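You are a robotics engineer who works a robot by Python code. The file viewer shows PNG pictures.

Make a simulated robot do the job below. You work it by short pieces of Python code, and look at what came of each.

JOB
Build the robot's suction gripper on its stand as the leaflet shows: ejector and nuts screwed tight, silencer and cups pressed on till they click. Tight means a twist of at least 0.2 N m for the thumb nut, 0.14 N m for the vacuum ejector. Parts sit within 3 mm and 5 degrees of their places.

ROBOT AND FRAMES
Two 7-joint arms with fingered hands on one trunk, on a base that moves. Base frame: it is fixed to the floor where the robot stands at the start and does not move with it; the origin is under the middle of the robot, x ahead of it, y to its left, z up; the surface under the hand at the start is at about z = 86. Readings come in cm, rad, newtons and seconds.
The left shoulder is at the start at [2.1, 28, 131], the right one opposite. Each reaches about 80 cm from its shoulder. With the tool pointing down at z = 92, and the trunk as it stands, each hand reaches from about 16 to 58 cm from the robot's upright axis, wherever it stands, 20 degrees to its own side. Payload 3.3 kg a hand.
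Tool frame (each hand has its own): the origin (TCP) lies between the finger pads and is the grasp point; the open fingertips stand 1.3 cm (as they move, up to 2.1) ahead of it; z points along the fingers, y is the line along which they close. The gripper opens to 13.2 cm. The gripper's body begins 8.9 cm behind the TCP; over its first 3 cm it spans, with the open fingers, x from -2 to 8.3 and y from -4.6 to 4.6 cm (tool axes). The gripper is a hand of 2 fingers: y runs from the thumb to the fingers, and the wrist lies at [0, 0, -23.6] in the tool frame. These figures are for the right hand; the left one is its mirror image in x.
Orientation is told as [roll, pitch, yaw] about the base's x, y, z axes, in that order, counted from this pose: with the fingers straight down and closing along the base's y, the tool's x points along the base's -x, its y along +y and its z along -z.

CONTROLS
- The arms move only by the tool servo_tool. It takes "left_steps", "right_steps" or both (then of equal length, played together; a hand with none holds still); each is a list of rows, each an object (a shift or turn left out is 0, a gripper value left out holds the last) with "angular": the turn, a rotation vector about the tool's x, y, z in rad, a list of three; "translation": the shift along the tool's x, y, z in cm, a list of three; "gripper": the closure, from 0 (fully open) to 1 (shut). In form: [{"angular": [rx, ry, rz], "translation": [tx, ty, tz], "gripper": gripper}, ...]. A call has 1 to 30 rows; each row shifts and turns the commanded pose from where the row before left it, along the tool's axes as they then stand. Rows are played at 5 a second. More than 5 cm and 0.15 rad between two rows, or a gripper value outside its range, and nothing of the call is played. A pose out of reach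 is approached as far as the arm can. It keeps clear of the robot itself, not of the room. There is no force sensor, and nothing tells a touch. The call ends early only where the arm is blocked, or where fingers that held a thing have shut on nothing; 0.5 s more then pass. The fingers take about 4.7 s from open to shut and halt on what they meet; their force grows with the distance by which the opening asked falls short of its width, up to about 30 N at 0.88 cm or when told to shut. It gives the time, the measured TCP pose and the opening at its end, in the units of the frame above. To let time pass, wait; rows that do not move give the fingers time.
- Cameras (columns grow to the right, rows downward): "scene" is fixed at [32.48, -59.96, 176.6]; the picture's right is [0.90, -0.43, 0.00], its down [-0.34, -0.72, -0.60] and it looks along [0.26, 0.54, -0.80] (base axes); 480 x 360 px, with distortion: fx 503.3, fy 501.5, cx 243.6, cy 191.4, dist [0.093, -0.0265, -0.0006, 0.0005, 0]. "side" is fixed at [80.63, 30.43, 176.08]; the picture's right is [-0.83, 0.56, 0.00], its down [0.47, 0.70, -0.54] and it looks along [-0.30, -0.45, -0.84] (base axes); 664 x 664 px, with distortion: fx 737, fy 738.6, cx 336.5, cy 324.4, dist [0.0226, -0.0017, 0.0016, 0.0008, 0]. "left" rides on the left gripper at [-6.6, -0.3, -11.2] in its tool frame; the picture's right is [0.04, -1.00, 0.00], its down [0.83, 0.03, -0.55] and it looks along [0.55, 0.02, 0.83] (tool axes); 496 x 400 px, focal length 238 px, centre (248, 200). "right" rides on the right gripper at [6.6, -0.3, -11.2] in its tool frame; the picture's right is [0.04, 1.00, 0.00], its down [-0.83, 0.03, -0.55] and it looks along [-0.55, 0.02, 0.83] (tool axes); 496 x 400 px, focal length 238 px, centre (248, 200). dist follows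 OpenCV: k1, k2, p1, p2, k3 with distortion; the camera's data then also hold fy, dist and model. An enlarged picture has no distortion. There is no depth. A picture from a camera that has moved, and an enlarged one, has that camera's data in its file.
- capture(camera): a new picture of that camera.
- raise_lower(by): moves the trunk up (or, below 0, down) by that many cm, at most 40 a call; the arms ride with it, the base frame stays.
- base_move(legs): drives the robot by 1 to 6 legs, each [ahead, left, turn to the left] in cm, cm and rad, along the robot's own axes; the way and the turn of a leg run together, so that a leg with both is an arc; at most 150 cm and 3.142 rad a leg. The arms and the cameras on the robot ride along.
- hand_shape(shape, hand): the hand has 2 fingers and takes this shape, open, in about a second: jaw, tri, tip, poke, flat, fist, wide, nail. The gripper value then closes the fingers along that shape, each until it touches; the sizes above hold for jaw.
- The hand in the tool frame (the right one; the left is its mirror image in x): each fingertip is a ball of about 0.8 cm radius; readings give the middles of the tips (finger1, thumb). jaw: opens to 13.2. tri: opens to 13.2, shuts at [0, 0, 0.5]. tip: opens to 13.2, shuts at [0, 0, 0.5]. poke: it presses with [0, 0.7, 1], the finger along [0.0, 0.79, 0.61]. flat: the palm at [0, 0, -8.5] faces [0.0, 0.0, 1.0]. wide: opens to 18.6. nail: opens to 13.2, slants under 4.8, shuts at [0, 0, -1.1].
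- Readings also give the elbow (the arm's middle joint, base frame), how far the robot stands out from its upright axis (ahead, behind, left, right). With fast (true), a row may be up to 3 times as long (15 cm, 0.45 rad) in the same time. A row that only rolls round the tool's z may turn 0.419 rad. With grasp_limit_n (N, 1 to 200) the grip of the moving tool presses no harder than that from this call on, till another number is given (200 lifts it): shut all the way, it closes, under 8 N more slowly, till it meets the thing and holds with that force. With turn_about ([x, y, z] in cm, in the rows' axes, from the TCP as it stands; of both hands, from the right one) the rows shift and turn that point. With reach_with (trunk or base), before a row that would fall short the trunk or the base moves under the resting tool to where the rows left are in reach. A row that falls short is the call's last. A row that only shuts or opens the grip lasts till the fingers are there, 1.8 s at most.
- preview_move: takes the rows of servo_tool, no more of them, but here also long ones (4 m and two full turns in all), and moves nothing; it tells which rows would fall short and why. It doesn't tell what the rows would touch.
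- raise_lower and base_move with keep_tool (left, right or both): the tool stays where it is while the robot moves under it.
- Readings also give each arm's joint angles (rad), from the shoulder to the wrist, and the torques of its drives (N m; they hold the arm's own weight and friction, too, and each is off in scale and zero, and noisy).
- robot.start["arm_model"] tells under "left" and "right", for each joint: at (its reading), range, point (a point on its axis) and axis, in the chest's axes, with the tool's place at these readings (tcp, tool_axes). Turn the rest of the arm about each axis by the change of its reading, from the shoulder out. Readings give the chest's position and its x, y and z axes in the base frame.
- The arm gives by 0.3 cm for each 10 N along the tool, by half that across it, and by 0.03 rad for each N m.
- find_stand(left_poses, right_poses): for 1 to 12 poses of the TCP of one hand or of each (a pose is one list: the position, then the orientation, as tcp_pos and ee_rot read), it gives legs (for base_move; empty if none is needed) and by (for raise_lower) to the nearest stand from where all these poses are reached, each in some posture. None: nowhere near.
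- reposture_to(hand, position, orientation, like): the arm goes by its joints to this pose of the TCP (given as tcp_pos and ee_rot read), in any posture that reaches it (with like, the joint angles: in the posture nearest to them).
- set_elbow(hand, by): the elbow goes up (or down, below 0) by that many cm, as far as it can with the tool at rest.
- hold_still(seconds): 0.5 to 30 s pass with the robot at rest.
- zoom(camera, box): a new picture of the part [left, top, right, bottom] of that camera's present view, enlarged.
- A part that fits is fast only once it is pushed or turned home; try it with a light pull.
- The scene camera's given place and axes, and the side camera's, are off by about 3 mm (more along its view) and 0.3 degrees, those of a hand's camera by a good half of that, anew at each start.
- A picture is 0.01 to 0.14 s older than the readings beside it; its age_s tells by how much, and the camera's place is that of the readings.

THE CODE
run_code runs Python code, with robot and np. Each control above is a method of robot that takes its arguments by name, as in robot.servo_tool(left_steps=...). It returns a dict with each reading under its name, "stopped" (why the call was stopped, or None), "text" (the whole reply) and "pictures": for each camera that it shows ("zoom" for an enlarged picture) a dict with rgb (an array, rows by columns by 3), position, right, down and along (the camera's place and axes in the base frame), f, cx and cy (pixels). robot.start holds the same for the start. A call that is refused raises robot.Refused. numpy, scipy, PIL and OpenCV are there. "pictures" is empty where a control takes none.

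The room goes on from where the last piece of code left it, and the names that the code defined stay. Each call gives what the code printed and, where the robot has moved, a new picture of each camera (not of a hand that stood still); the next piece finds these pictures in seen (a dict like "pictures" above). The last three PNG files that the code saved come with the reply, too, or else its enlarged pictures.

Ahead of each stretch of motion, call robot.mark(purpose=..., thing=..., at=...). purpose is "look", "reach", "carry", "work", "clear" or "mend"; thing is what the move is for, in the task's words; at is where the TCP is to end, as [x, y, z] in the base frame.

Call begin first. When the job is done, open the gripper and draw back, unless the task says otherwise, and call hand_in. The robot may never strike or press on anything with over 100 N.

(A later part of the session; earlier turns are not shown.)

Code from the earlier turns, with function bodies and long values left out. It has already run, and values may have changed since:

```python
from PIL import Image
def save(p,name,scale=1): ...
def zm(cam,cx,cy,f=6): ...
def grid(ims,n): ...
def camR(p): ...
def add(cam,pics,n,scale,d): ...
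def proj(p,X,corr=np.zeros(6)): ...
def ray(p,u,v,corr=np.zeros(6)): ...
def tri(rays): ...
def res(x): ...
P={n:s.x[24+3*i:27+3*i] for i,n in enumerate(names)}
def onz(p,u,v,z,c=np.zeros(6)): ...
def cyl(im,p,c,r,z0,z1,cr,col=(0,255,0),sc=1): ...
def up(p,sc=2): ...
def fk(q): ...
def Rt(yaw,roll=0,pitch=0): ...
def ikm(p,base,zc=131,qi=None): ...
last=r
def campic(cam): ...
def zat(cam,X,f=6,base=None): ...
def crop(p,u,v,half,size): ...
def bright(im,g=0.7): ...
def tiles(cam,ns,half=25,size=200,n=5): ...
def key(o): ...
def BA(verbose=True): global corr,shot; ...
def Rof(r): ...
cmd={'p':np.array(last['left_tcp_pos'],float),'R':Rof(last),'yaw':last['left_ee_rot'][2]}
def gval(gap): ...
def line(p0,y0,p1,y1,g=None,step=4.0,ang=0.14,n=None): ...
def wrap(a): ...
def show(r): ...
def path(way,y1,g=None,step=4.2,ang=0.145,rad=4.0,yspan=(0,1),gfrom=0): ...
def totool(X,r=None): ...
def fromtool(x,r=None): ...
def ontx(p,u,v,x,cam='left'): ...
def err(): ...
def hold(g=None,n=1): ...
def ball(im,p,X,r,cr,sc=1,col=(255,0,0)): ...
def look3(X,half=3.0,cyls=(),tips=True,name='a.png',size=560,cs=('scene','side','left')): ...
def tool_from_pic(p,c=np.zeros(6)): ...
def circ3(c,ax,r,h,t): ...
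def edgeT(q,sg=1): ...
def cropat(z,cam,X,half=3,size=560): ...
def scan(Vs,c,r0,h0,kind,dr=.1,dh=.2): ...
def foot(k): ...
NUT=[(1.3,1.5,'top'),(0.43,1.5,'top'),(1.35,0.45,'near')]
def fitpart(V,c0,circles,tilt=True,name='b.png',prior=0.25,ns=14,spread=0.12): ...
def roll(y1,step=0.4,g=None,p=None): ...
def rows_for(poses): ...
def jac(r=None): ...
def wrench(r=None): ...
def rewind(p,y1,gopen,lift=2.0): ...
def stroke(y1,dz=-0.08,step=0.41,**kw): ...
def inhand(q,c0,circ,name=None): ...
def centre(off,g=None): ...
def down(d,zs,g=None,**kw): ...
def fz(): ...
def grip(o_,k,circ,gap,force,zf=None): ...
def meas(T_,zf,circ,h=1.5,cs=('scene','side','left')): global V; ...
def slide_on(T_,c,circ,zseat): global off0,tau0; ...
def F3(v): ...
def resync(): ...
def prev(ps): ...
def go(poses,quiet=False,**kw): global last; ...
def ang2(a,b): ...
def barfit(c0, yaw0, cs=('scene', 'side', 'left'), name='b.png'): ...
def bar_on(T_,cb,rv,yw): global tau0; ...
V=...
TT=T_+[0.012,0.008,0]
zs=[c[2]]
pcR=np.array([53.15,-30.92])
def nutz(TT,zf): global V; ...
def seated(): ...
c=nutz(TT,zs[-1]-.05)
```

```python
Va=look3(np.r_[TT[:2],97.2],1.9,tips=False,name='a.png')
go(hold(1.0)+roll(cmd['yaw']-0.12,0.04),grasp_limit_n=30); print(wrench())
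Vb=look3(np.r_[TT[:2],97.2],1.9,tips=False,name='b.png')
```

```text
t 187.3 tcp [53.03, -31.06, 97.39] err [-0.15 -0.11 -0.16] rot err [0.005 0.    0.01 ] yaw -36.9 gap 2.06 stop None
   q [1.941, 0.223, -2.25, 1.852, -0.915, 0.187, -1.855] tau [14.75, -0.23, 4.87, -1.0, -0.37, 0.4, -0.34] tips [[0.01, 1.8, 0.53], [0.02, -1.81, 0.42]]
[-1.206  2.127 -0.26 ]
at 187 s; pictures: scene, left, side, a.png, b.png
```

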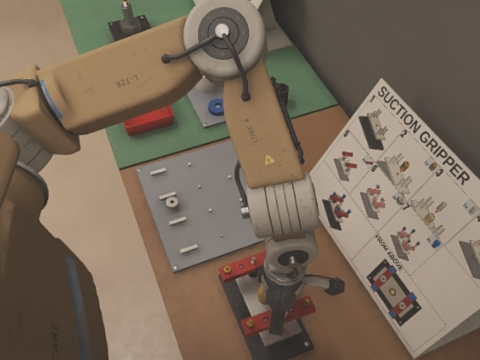

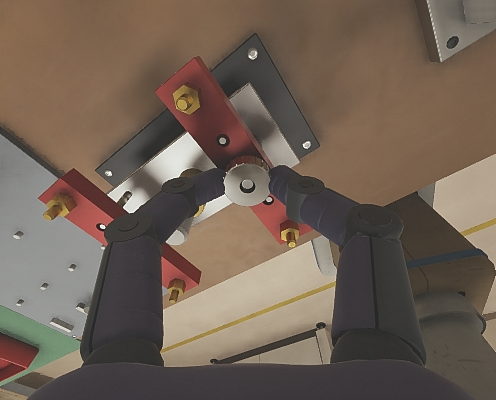

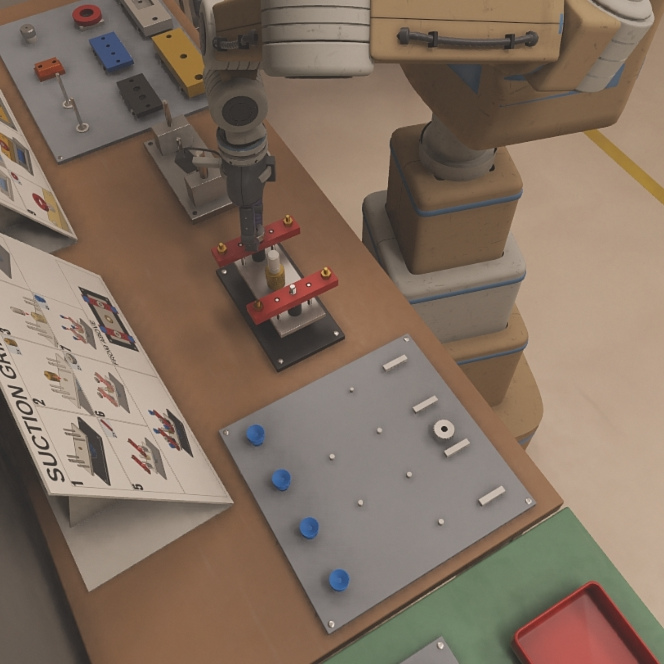

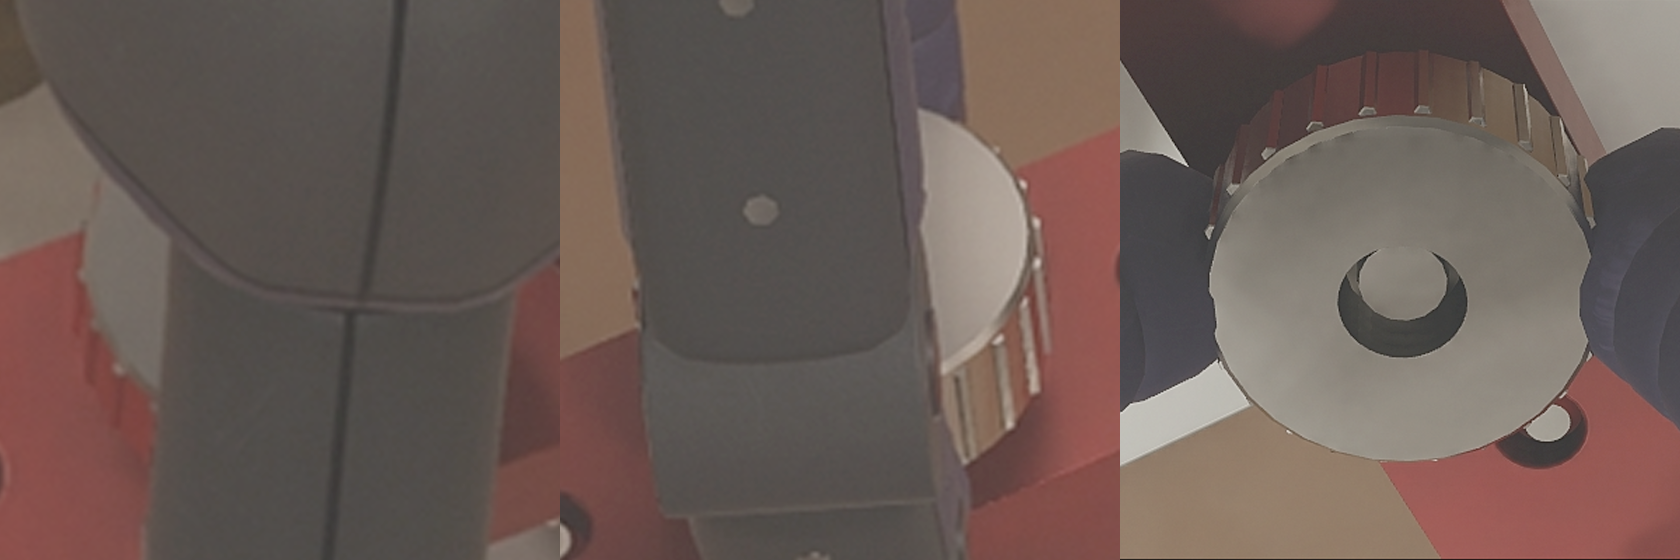

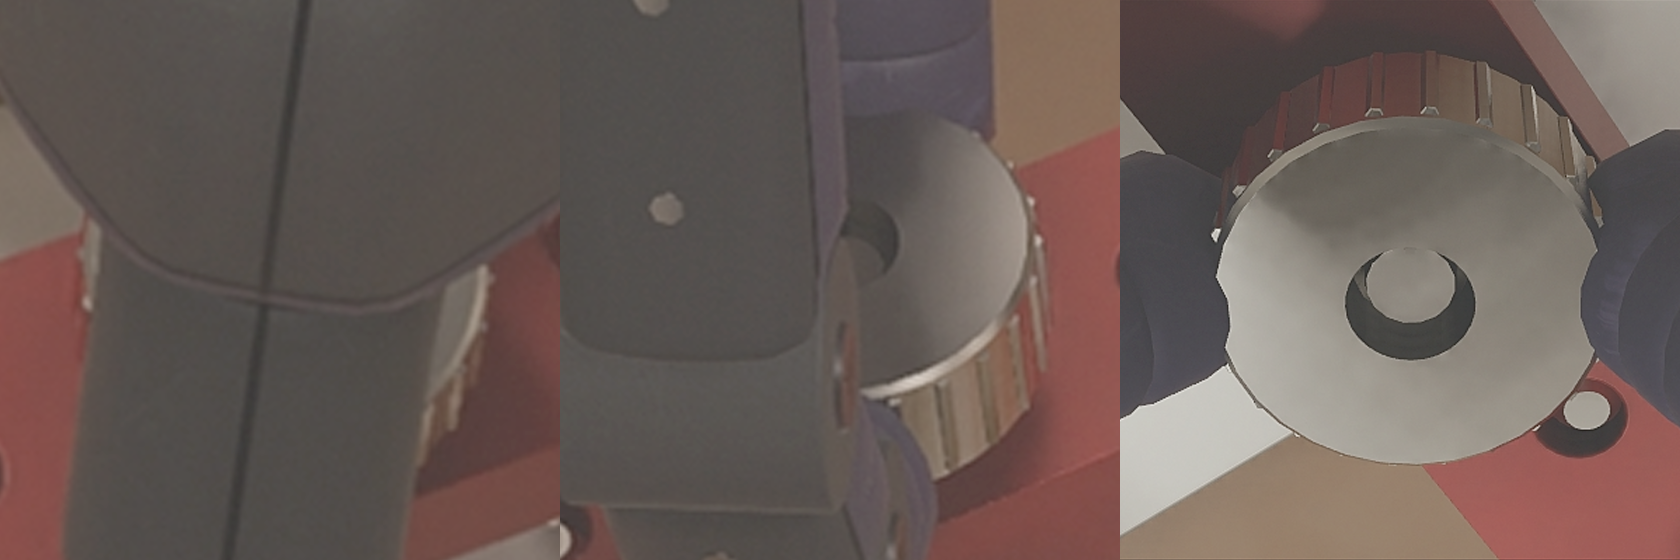

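```python
for k in range(4):
    go(roll(cmd['yaw']-0.12,0.06)); w=wrench(); print(w)
    if w[2]<-0.38 or np.linalg.norm(w[:2])>7: break
Vb=look3(np.r_[TT[:2],97.2],1.9,tips=False,name='b.png')
```

```text
t 188.1 tcp [53.03, -31.06, 97.39] err [-0.15 -0.11 -0.16] rot err [ 0.004 -0.001  0.009] yaw -43.8 gap 2.06 stop None
   q [1.95, 0.218, -2.262, 1.859, -0.901, 0.187, -1.965] tau [14.47, -0.19, 4.41, -1.55, -0.23, 0.39, -0.44] tips [[0.01, 1.8, 0.53], [0.02, -1.81, 0.42]]
[-1.29  1.75 -0.36]
t 188.8 tcp [53.01, -31.05, 97.37] err [-0.17 -0.1  -0.18] rot err [0.003 0.003 0.01 ] yaw -50.6 gap 2.07 stop None
   q [1.916, 0.243, -2.208, 1.85, -0.96, 0.173, -2.108] tau [13.82, -0.23, 4.83, -0.45, -0.3, 0.54, -0.46] tips [[0.01, 1.8, 0.53], [0.02, -1.81, 0.42]]
[-1.854  2.138 -0.38 ]
t 189.9 tcp [52.72, -30.91, 97.58] err [-0.46  0.04  0.03] rot err [ 0.007  0.003 -0.001] yaw -57.5 gap 2.07 stop None
   q [1.925, 0.236, -2.224, 1.852, -0.948, 0.18, -2.232] tau [17.02, 0.29, 5.95, -3.27, 0.58, -1.19, -0.19] tips [[0.01, 1.8, 0.53], [0.02, -1.81, 0.42]]
[ 4.027 -3.187 -0.11 ]
t 190.8 tcp [52.85, -30.69, 97.48] err [-0.33  0.26 -0.07] rot err [0.008 0.003 0.004] yaw -64.4 gap 2.07 stop None
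   q [1.932, 0.234, -2.236, 1.857, -0.934, 0.182, -2.344] tau [17.25, -0.06, 6.68, -3.97, 1.2, -1.47, -0.34] tips [[0.01, 1.8, 0.53], [0.06, -1.66, 0.43]]
[ 4.46  -5.445 -0.26 ]
at 191 s; pictures: scene, left, side, b.png
```

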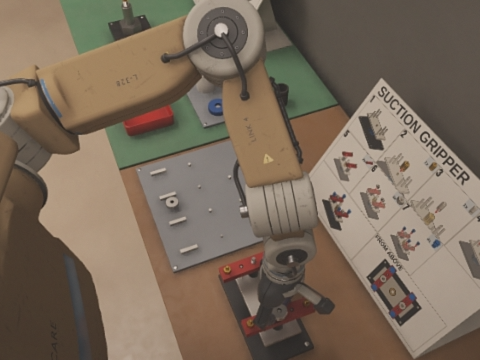

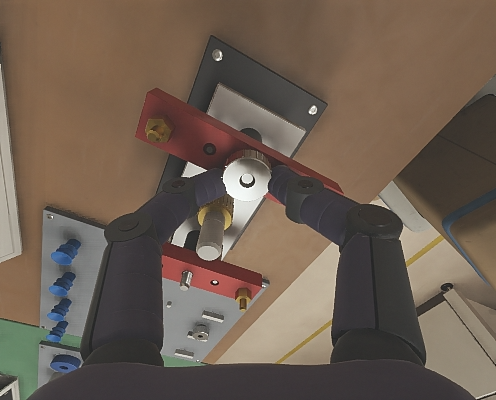

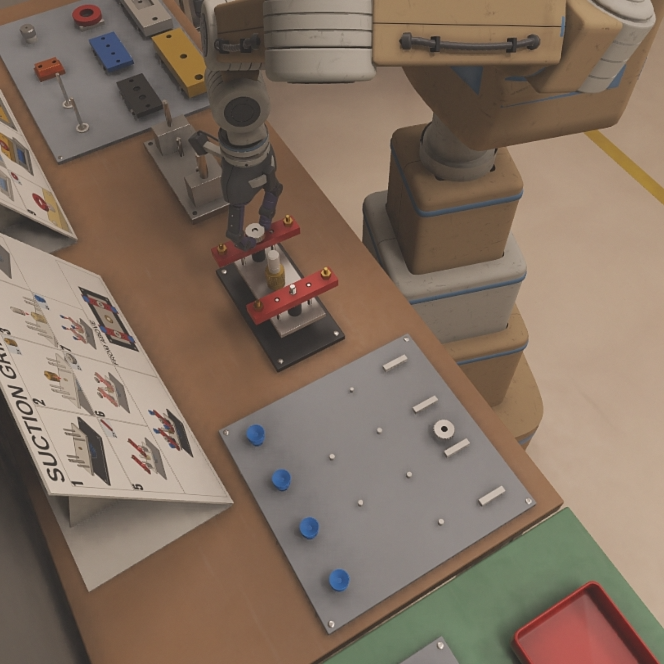

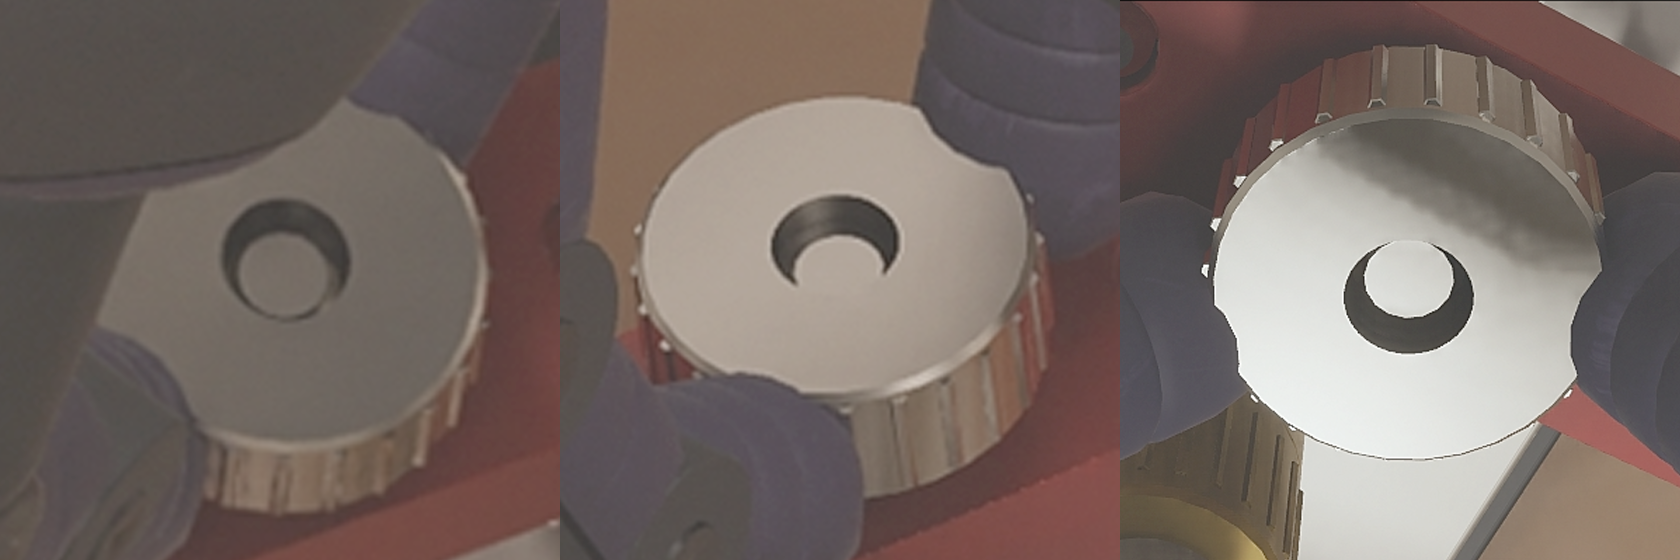

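```python
print(last['robot x, y, heading'])
robot.mark(purpose='clear',thing='thumb nut',at=F3(np.r_[cmd['p'][:2],102]))
go(hold(gval(3.4))); print(wrench())
s_=P['nutB']; robot.mark(purpose='reach',thing='thumb nut',at=F3(np.r_[s_[:2],88.35]))
c=cmd['p']; t_=s_+[0.12,-0.1,0]
ps=path([[c[0],c[1],102],[54,-13,101],[51,-3,94.5],[t_[0],t_[1],92.3],[t_[0],t_[1],89.4]],np.radians(92),g=gval(3.7),rad=2.5,gfrom=0.2,yspan=(.04,.95)); print(len(ps))
go(ps)
cR=nutz(TT,96.06); print(cR-TT); Image.open('b.png').save('d.png')
V=look3(foot('nutB')+[0,0,1.2],4,[(s_,1.3,87.35,88.41)])
o_=inhand(V[2],foot('nutB'),NUT,'c.png'); print(o_,tool_from_pic(V[2])[0])
```

```text
[12.35, -34.31, -0.351]
t 192.0 tcp [52.88, -30.98, 97.66] err [-0.3  -0.03  0.11] rot err [ 0.  0. -0.] yaw -64.4 gap 3.41 stop None
   q [1.936, 0.232, -2.234, 1.855, -0.932, 0.183, -2.347] tau [13.35, -0.04, 4.45, -1.21, 0.09, 0.02, -0.1] tips [[0.04, 2.5, 0.51], [0.02, -2.47, 0.54]]
[-0.268  0.005 -0.02 ]
22
t 197.4 tcp [46.43, 4.21, 89.56] err [-0.09 -0.07  0.16] rot err [0.002 0.003 0.003] yaw 92.0 gap 3.61 stop None
   q [1.672, 1.616, -2.211, 2.162, -1.11, -0.298, -0.7] tau [4.42, -1.9, 4.74, 0.85, 0.01, -0.03, -0.01] tips [[-0.03, 2.64, 0.56], [0.05, -2.73, 0.39]]
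fit foot [ 53.09  -30.958  96.077] axis [0. 0. 1.] scores [0.401 0.401 0.401 0.401 0.401]
[ 0.003 -0.011 -1.215]
fit foot [46.214  4.468 86.809] axis [-0.  0.  1.] scores [0.457 0.457 0.457 0.457 0.457]
[-0.24   0.089  0.501] [46.315  4.278 89.392]
at 197 s; pictures: scene, left, side, d.png, a.png, c.png
```

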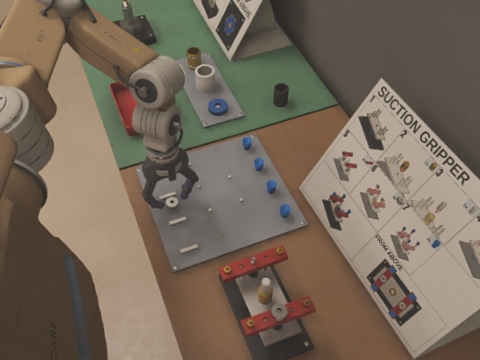

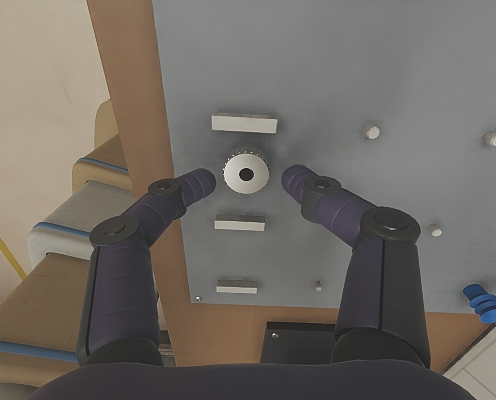

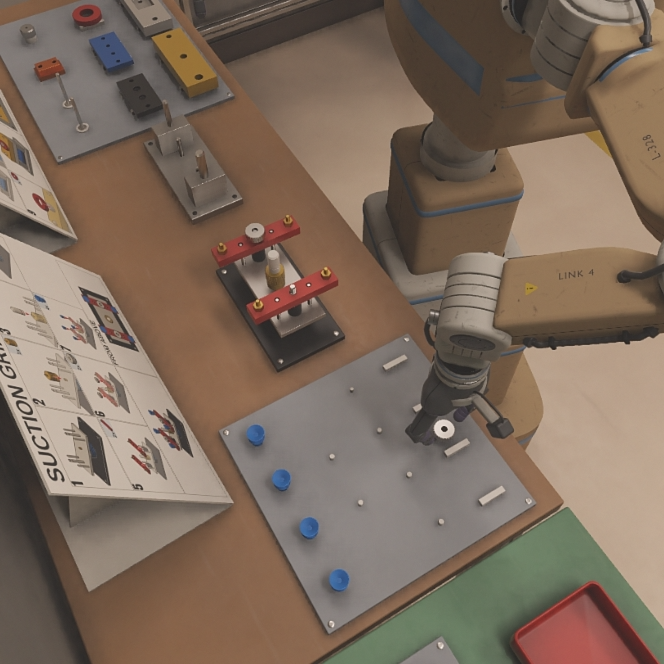

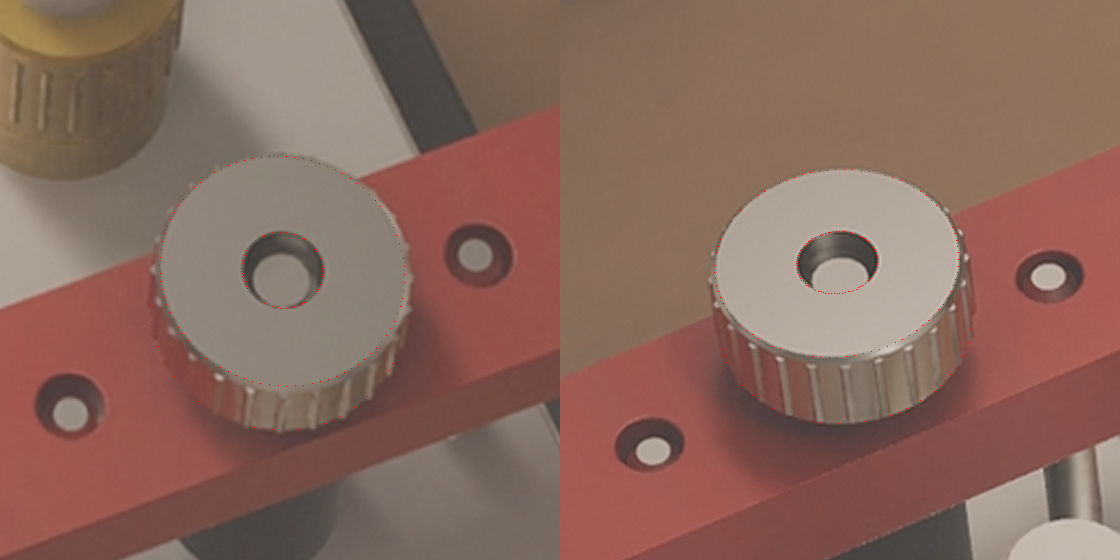

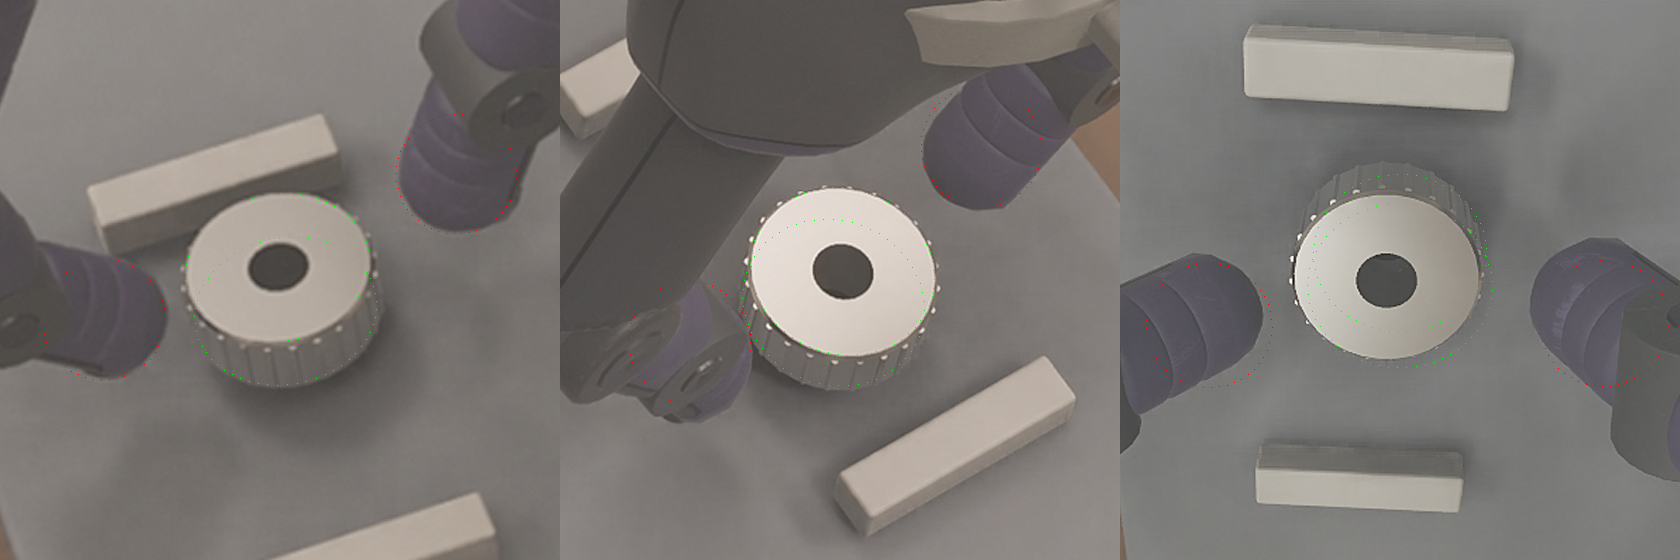

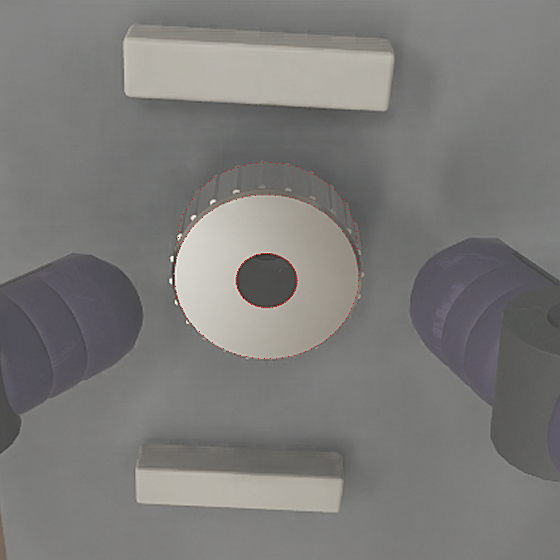

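```python
p=centre([-0.2,0.09])[0][0]; y=cmd['yaw']
go([(p+[0,0,-.5],y,None),(p+[0,0,-.95],y,None),(p+[0,0,-1.15],y,None),(p+[0,0,-1.15],y,1.0)],grasp_limit_n=12); print(wrench())
V=look3(foot('nutB')+[0,0,1.2],3,tips=False,cs=('scene','side')); c,ax=fitpart(V,foot('nutB'),NUT,name='c.png'); hgt=cmd['p'][2]-c[2]
if 2.0<last['left_finger_gap']<2.8 and ax[2]>0.998:
    T_=P['Ls']; robot.mark(purpose='carry',thing='thumb nut',at=[float(T_[0]),float(T_[1]),98.0])
    c=cmd['p']; t_=T_+[0.05,0.08,0]
    ps=path([[c[0],c[1],91.5],[52,-3,95],[t_[0],-14,101],[t_[0],t_[1],101],[t_[0],t_[1],T_[2]+0.6+hgt]],np.radians(212),rad=2.5,yspan=(0.06,.92)); print(len(ps)); go(ps)
    V=look3(T_+[0,0,1.5],3,tips=False); c,ax=fitpart(V[:2],T_+[0,0,.55],NUT); print(c-T_)
```

```text
t 199.7 tcp [46.3, 4.51, 88.4] err [-0.16  0.04  0.15] rot err [0.002 0.003 0.003] yaw 92.0 gap 2.27 stop None
   q [1.637, 1.599, -2.241, 2.133, -1.04, -0.312, -0.73] tau [4.14, -1.51, 4.34, 0.35, 0.0, 0.01, -0.1] tips [[0.0, 1.93, 0.54], [0.03, -1.95, 0.47]]
[-0.279 -0.016 -0.02 ]
fit foot [46.422  4.304 86.948] axis [ 0.002 -0.004  1.   ] scores [0.507 0.507 0.507 0.507 0.507]
18
t 203.8 tcp [53.52, -20.12, 99.15] err [-0.24 -0.02 -0.05] rot err [-0.003  0.005 -0.008] yaw 212.0 gap 2.37 stop None
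   q [1.868, 0.693, -2.032, 2.096, -1.223, 0.058, 2.267] tau [12.5, -1.26, 4.96, -0.52, 0.17, -0.1, -0.14] tips [[0.0, 1.93, 0.54], [0.03, -1.89, 0.41]]
fit foot [ 53.808 -20.     97.876] axis [ 0.007 -0.003  1.   ] scores [0.45 0.45 0.45 0.45 0.45]
[0.095 0.183 0.578]
at 204 s; pictures: scene, left, side, c.png, a.png, b.png
```

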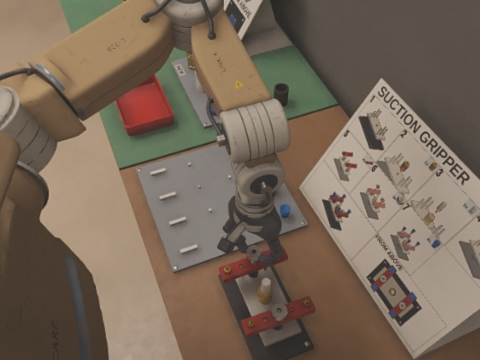

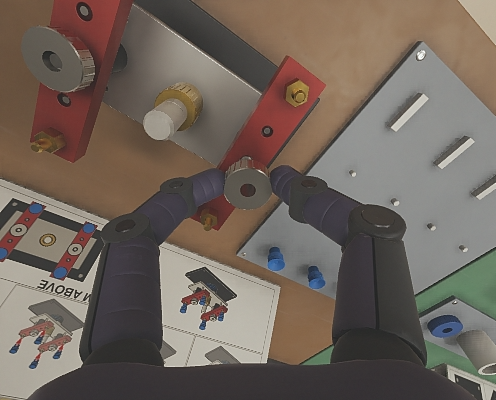

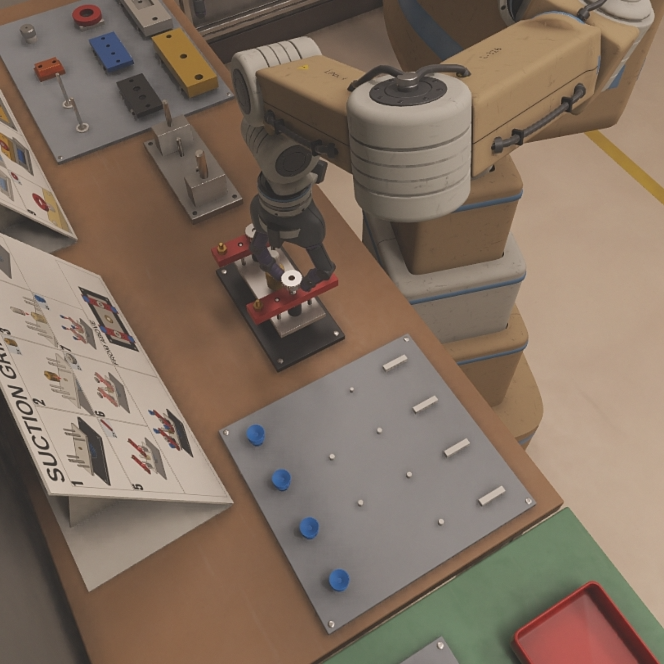

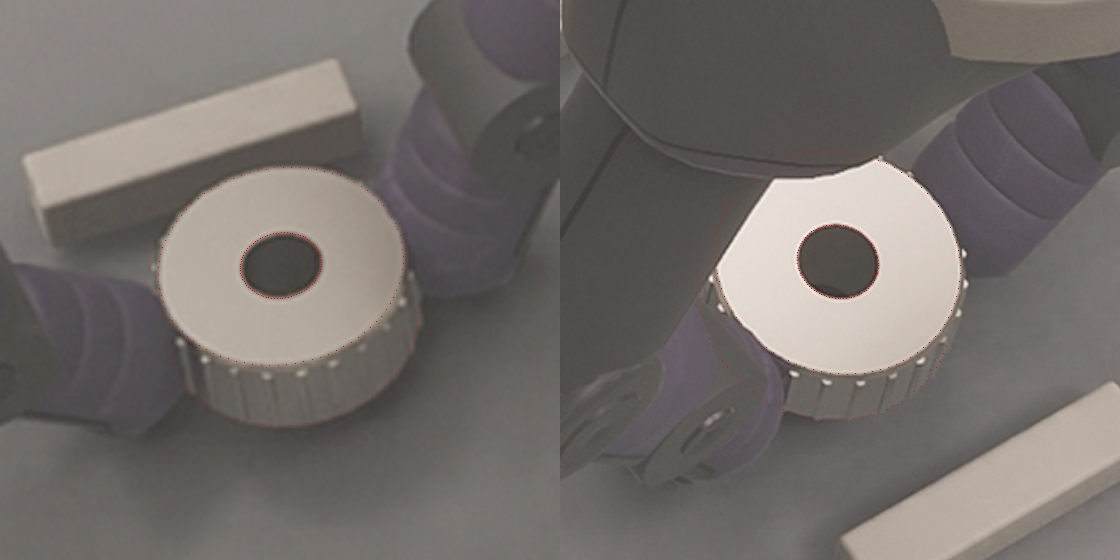

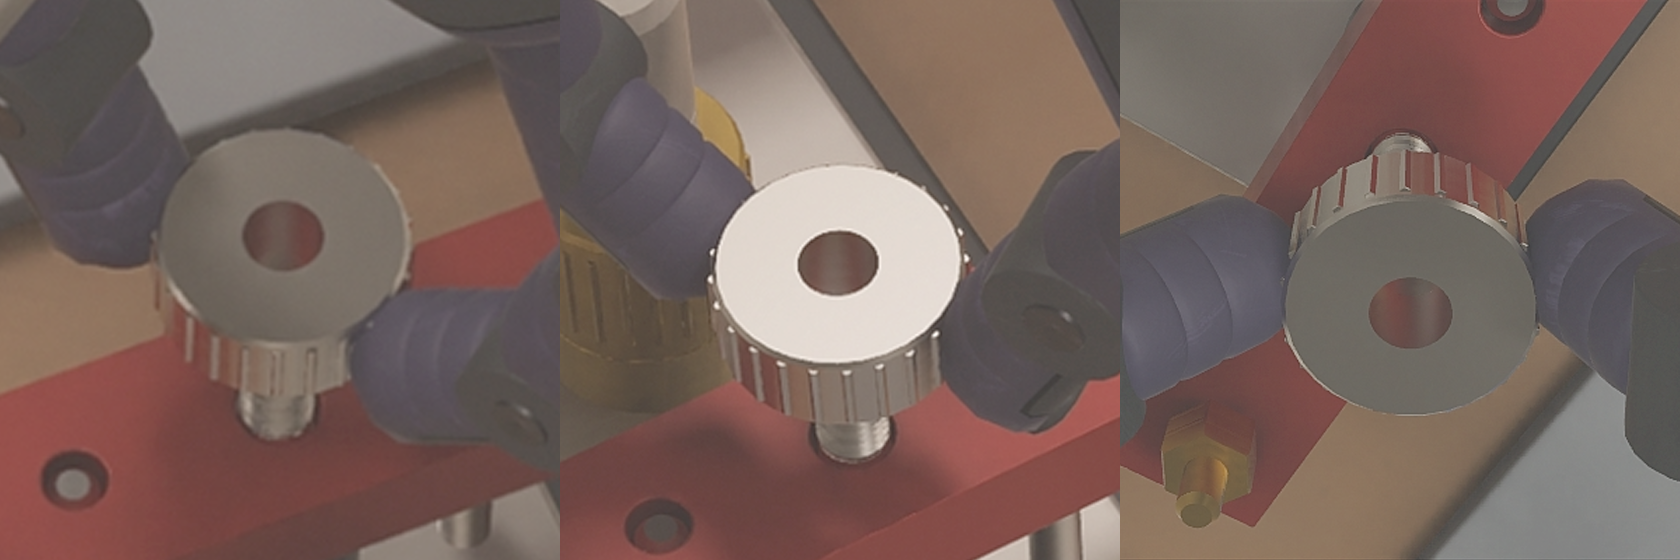

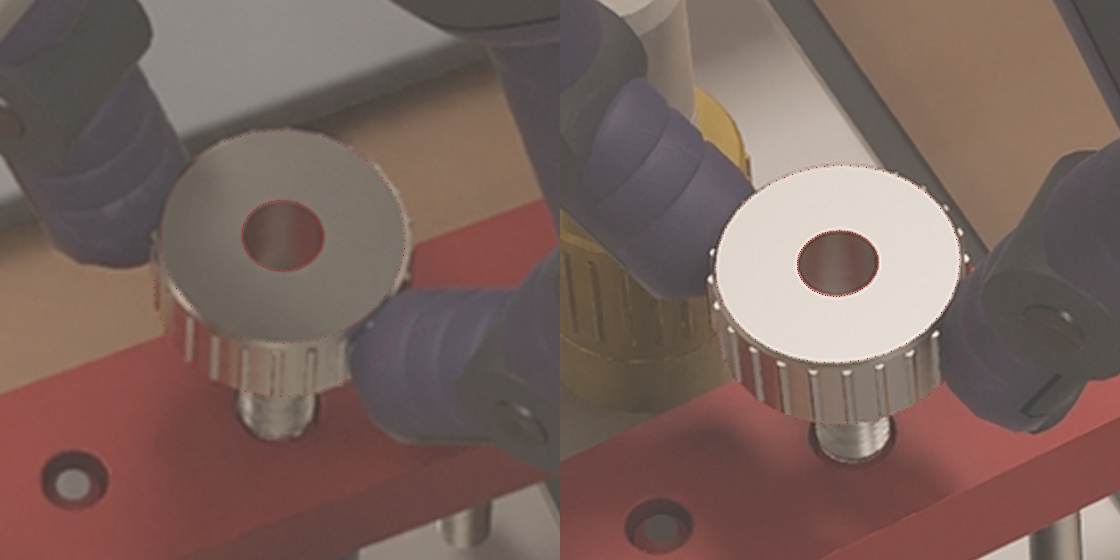

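```python
off0=cmd['p'][2]-c[2]; tau0=np.array(last['left_joint torques'])
TT=T_+[0.012,0.003,0]
down(TT-c,[0.08,0.25,0.5,0.8,1.1])
c,ax,g=meas(TT,96.78,NUT,h=1.0)
if g<0.15:
    h=c[2]-96.59+0.2; down((TT-c)*.7,[h/2,h]); c,ax,g=meas(TT,96.59,NUT,h=1.0)
    oi=inhand(V[2],np.r_[TT[:2],c[2]],NUT); print(oi,cmd['p']-TT)
    if c[2]<96.63 and ax[2]>0.9995:
        robot.mark(purpose='work',thing='thumb nut',at=[float(T_[0]),float(T_[1]),97.5])
        zs=[c[2]]; d=cmd['R']@np.r_[np.clip(oi[:2]-[-0.07,0.02],-.12,.12),0]*0.7-np.r_[0.02*wrench()[:2],0]; print(d)
        p=cmd['p']+d
        go([(p,cmd['yaw']-0.1,None)]+roll(np.radians(-84),0.35,p=p)); print(wrench(),cmd['p'])
        c=nutz(TT,96.48); zs.append(c[2]); print(np.diff(zs),inhand(V[2],np.r_[TT[:2],c[2]],NUT))
```

```text
t 205.0 tcp [53.37, -20.28, 98.14] err [-0.31  0.    0.04] rot err [ 0.004 -0.    -0.001] yaw 212.0 gap 2.41 stop None
   q [1.834, 0.672, -2.039, 2.077, -1.213, 0.03, 2.278] tau [12.21, -1.23, 5.49, -0.66, 0.16, -0.16, -0.12] tips [[0.0, 1.93, 0.54], [0.0, -1.97, 0.37]]
wrench [ 0.455 -0.392 -0.04 ]
fit foot [ 53.765 -20.22   96.836] axis [0.011 0.002 1.   ] scores [0.417 0.417 0.417 0.416 0.416]
rel [ 0.041 -0.04  -0.463] give 0.06 F [ 0.246 -0.031  0.527]
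t 205.9 tcp [53.55, -20.31, 97.72] err [-0.1  -0.06  0.07] rot err [ 0.005 -0.002 -0.001] yaw 212.0 gap 2.41 stop None
   q [1.826, 0.67, -2.04, 2.07, -1.21, 0.021, 2.274] tau [11.91, -1.78, 4.61, -1.28, 0.46, -0.2, -0.09] tips [[0.0, 1.93, 0.54], [0.0, -1.97, 0.37]]
wrench [ 0.486 -1.385 -0.01 ]
fit foot [ 53.723 -20.169  96.603] axis [-0.005 -0.005  1.   ] scores [0.437 0.437 0.437 0.437 0.437]
rel [-0.002  0.012 -0.695] give 0.273 F [ 0.376 -0.99  -3.002]
fit foot [ 53.589 -20.27   96.602] axis [-0. -0.  1.] scores [0.334 0.334 0.334 0.334 0.333]
[ 0.118 -0.048  0.501] [-0.074 -0.075  0.357]
[0.036 0.113 0.   ]
t 209.5 tcp [53.65, -20.62, 97.82] err [-0.04 -0.48  0.17] rot err [ 0.001 -0.006  0.003] yaw -84.0 gap 2.15 stop None
   q [1.939, 0.625, -2.218, 2.093, -1.058, 0.042, -2.864] tau [10.88, -0.94, 2.84, 0.32, -0.59, 0.68, -0.1] tips [[0.0, 1.93, 0.54], [0.0, -1.78, 0.42]]
[-2.647  2.603 -0.02 ] [ 53.687 -20.142  97.655]
fit foot [ 53.716 -20.176  96.502] axis [0. 0. 1.] scores [0.441 0.441 0.441 0.441 0.441]
fit foot [ 53.622 -20.272  96.512] axis [ 0. -0.  1.] scores [0.431 0.431 0.431 0.431 0.431]
[-0.101] [0.131 0.068 0.5  ]
at 210 s; pictures: scene, left, side, a.png, b.png
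```

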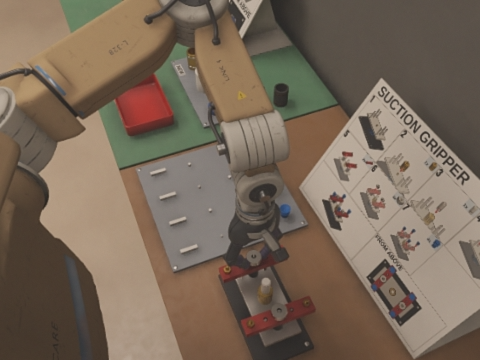

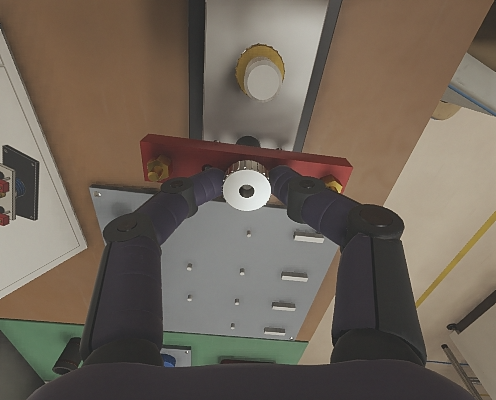

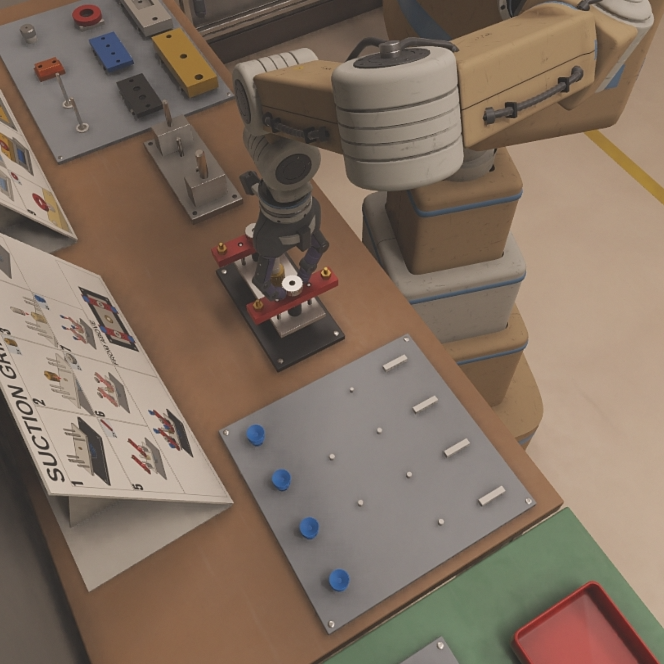

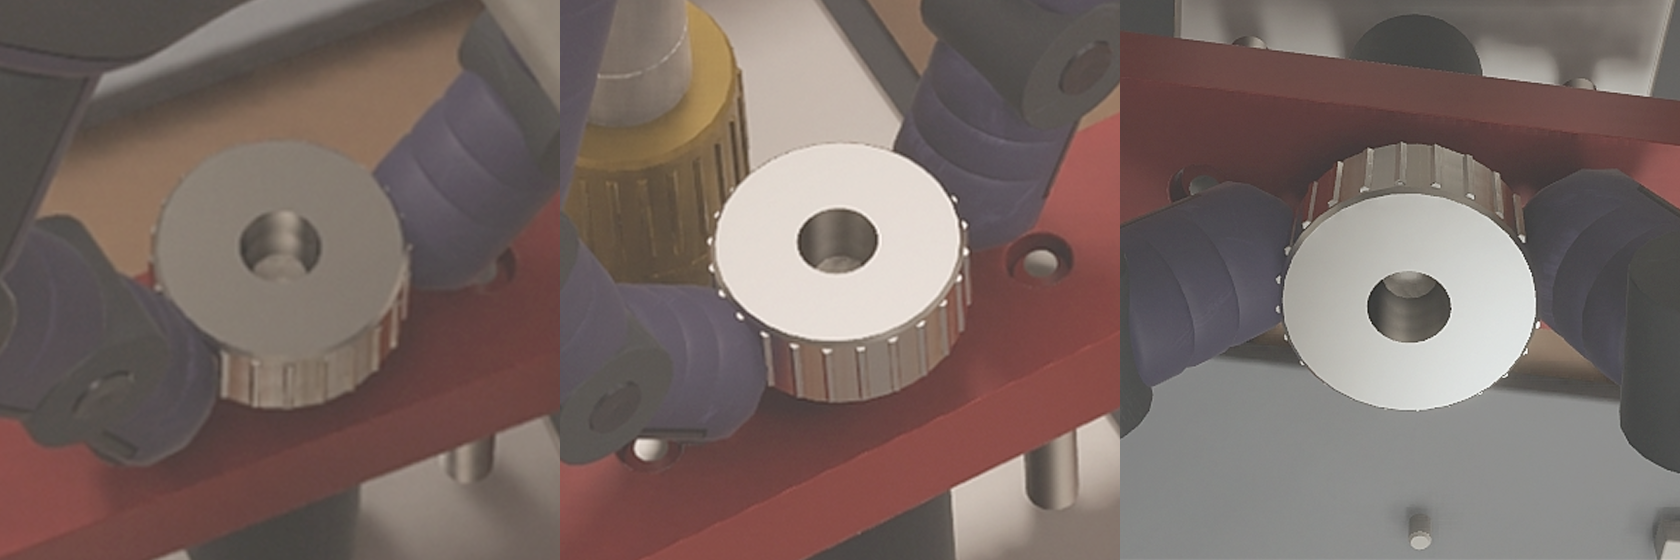

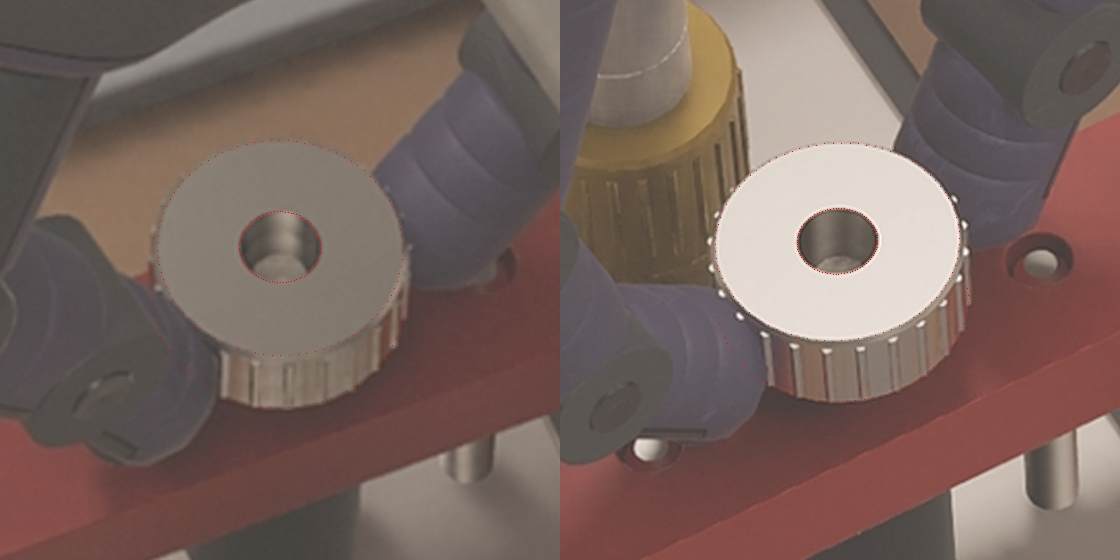

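```python
pcL=np.array([53.79,-20.14])
for k in range(3):
    go(rewind(np.r_[pcL,zs[-1]+1.38],np.radians(243),gval(3.3),lift=0),quiet=True)
    stroke(np.radians(-84),dz=-0.1,grasp_limit_n=10)
    c=nutz(TT,zs[-1]-.11); zs.append(c[2]); print(np.diff(zs),inhand(V[2],np.r_[TT[:2],c[2]],NUT))
    if zs[-2]-zs[-1]<0.09 or wrench()[2]<-0.13 or np.linalg.norm(wrench()[:2])>5: break
```

```text
t 218.1 tcp [53.62, -20.34, 97.87] err [-0.17 -0.2   0.09] rot err [ 0.003 -0.003 -0.003] yaw -84.0 gap 2.19 stop None
   q [1.957, 0.611, -2.243, 2.087, -1.042, 0.056, -2.869] tau [12.64, -1.31, 5.86, -1.22, 0.23, -0.11, -0.13] tips [[0.01, 1.9, 0.46], [-0.06, -1.93, 0.36]]
wrench [ 0.199 -0.586 -0.05 ]
fit foot [ 53.718 -20.177  96.388] axis [ 0. -0.  1.] scores [0.422 0.422 0.422 0.422 0.422]
fit foot [ 53.605 -20.24   96.459] axis [-0.  0.  1.] scores [0.391 0.391 0.391 0.391 0.391]
[-0.101 -0.114] [ 0.026 -0.006  0.5  ]
t 226.7 tcp [53.63, -20.29, 97.69] err [-0.16 -0.15  0.02] rot err [ 0.005 -0.002 -0.002] yaw -84.0 gap 2.11 stop None
   q [1.934, 0.62, -2.22, 2.08, -1.061, 0.049, -2.875] tau [12.18, -2.04, 5.05, -0.54, 0.2, 0.14, -0.08] tips [[-0.05, 1.9, 0.51], [-0.01, -1.88, 0.48]]
wrench [-0.825 -0.328 -0.   ]
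fit foot [ 53.717 -20.175  96.276] axis [0. 0. 1.] scores [0.401 0.401 0.401 0.401 0.401]
fit foot [ 53.697 -20.25   96.335] axis [0. 0. 1.] scores [0.401 0.401 0.401 0.401 0.401]
[-0.101 -0.114 -0.112] [-0.01  0.01  0.5 ]
t 235.3 tcp [53.63, -20.37, 97.51] err [-0.16 -0.23 -0.05] rot err [0.007 0.004 0.001] yaw -84.0 gap 2.07 stop None
   q [1.925, 0.62, -2.218, 2.075, -1.059, 0.045, -2.88] tau [13.35, -2.63, 5.16, -1.09, 0.24, 0.02, -0.06] tips [[0.0, 1.95, 0.58], [0.02, -1.88, 0.53]]
wrench [-0.343 -0.542  0.02 ]
fit foot [ 53.717 -20.176  96.162] axis [0. 0. 1.] scores [0.402 0.402 0.402 0.402 0.402]
fit foot [ 53.702 -20.304  96.14 ] axis [ 0. -0.  1.] scores [0.406 0.406 0.406 0.406 0.406]
[-0.101 -0.114 -0.112 -0.114] [-0.055  0.001  0.5  ]
at 235 s; pictures: scene, side, a.png, b.png
```

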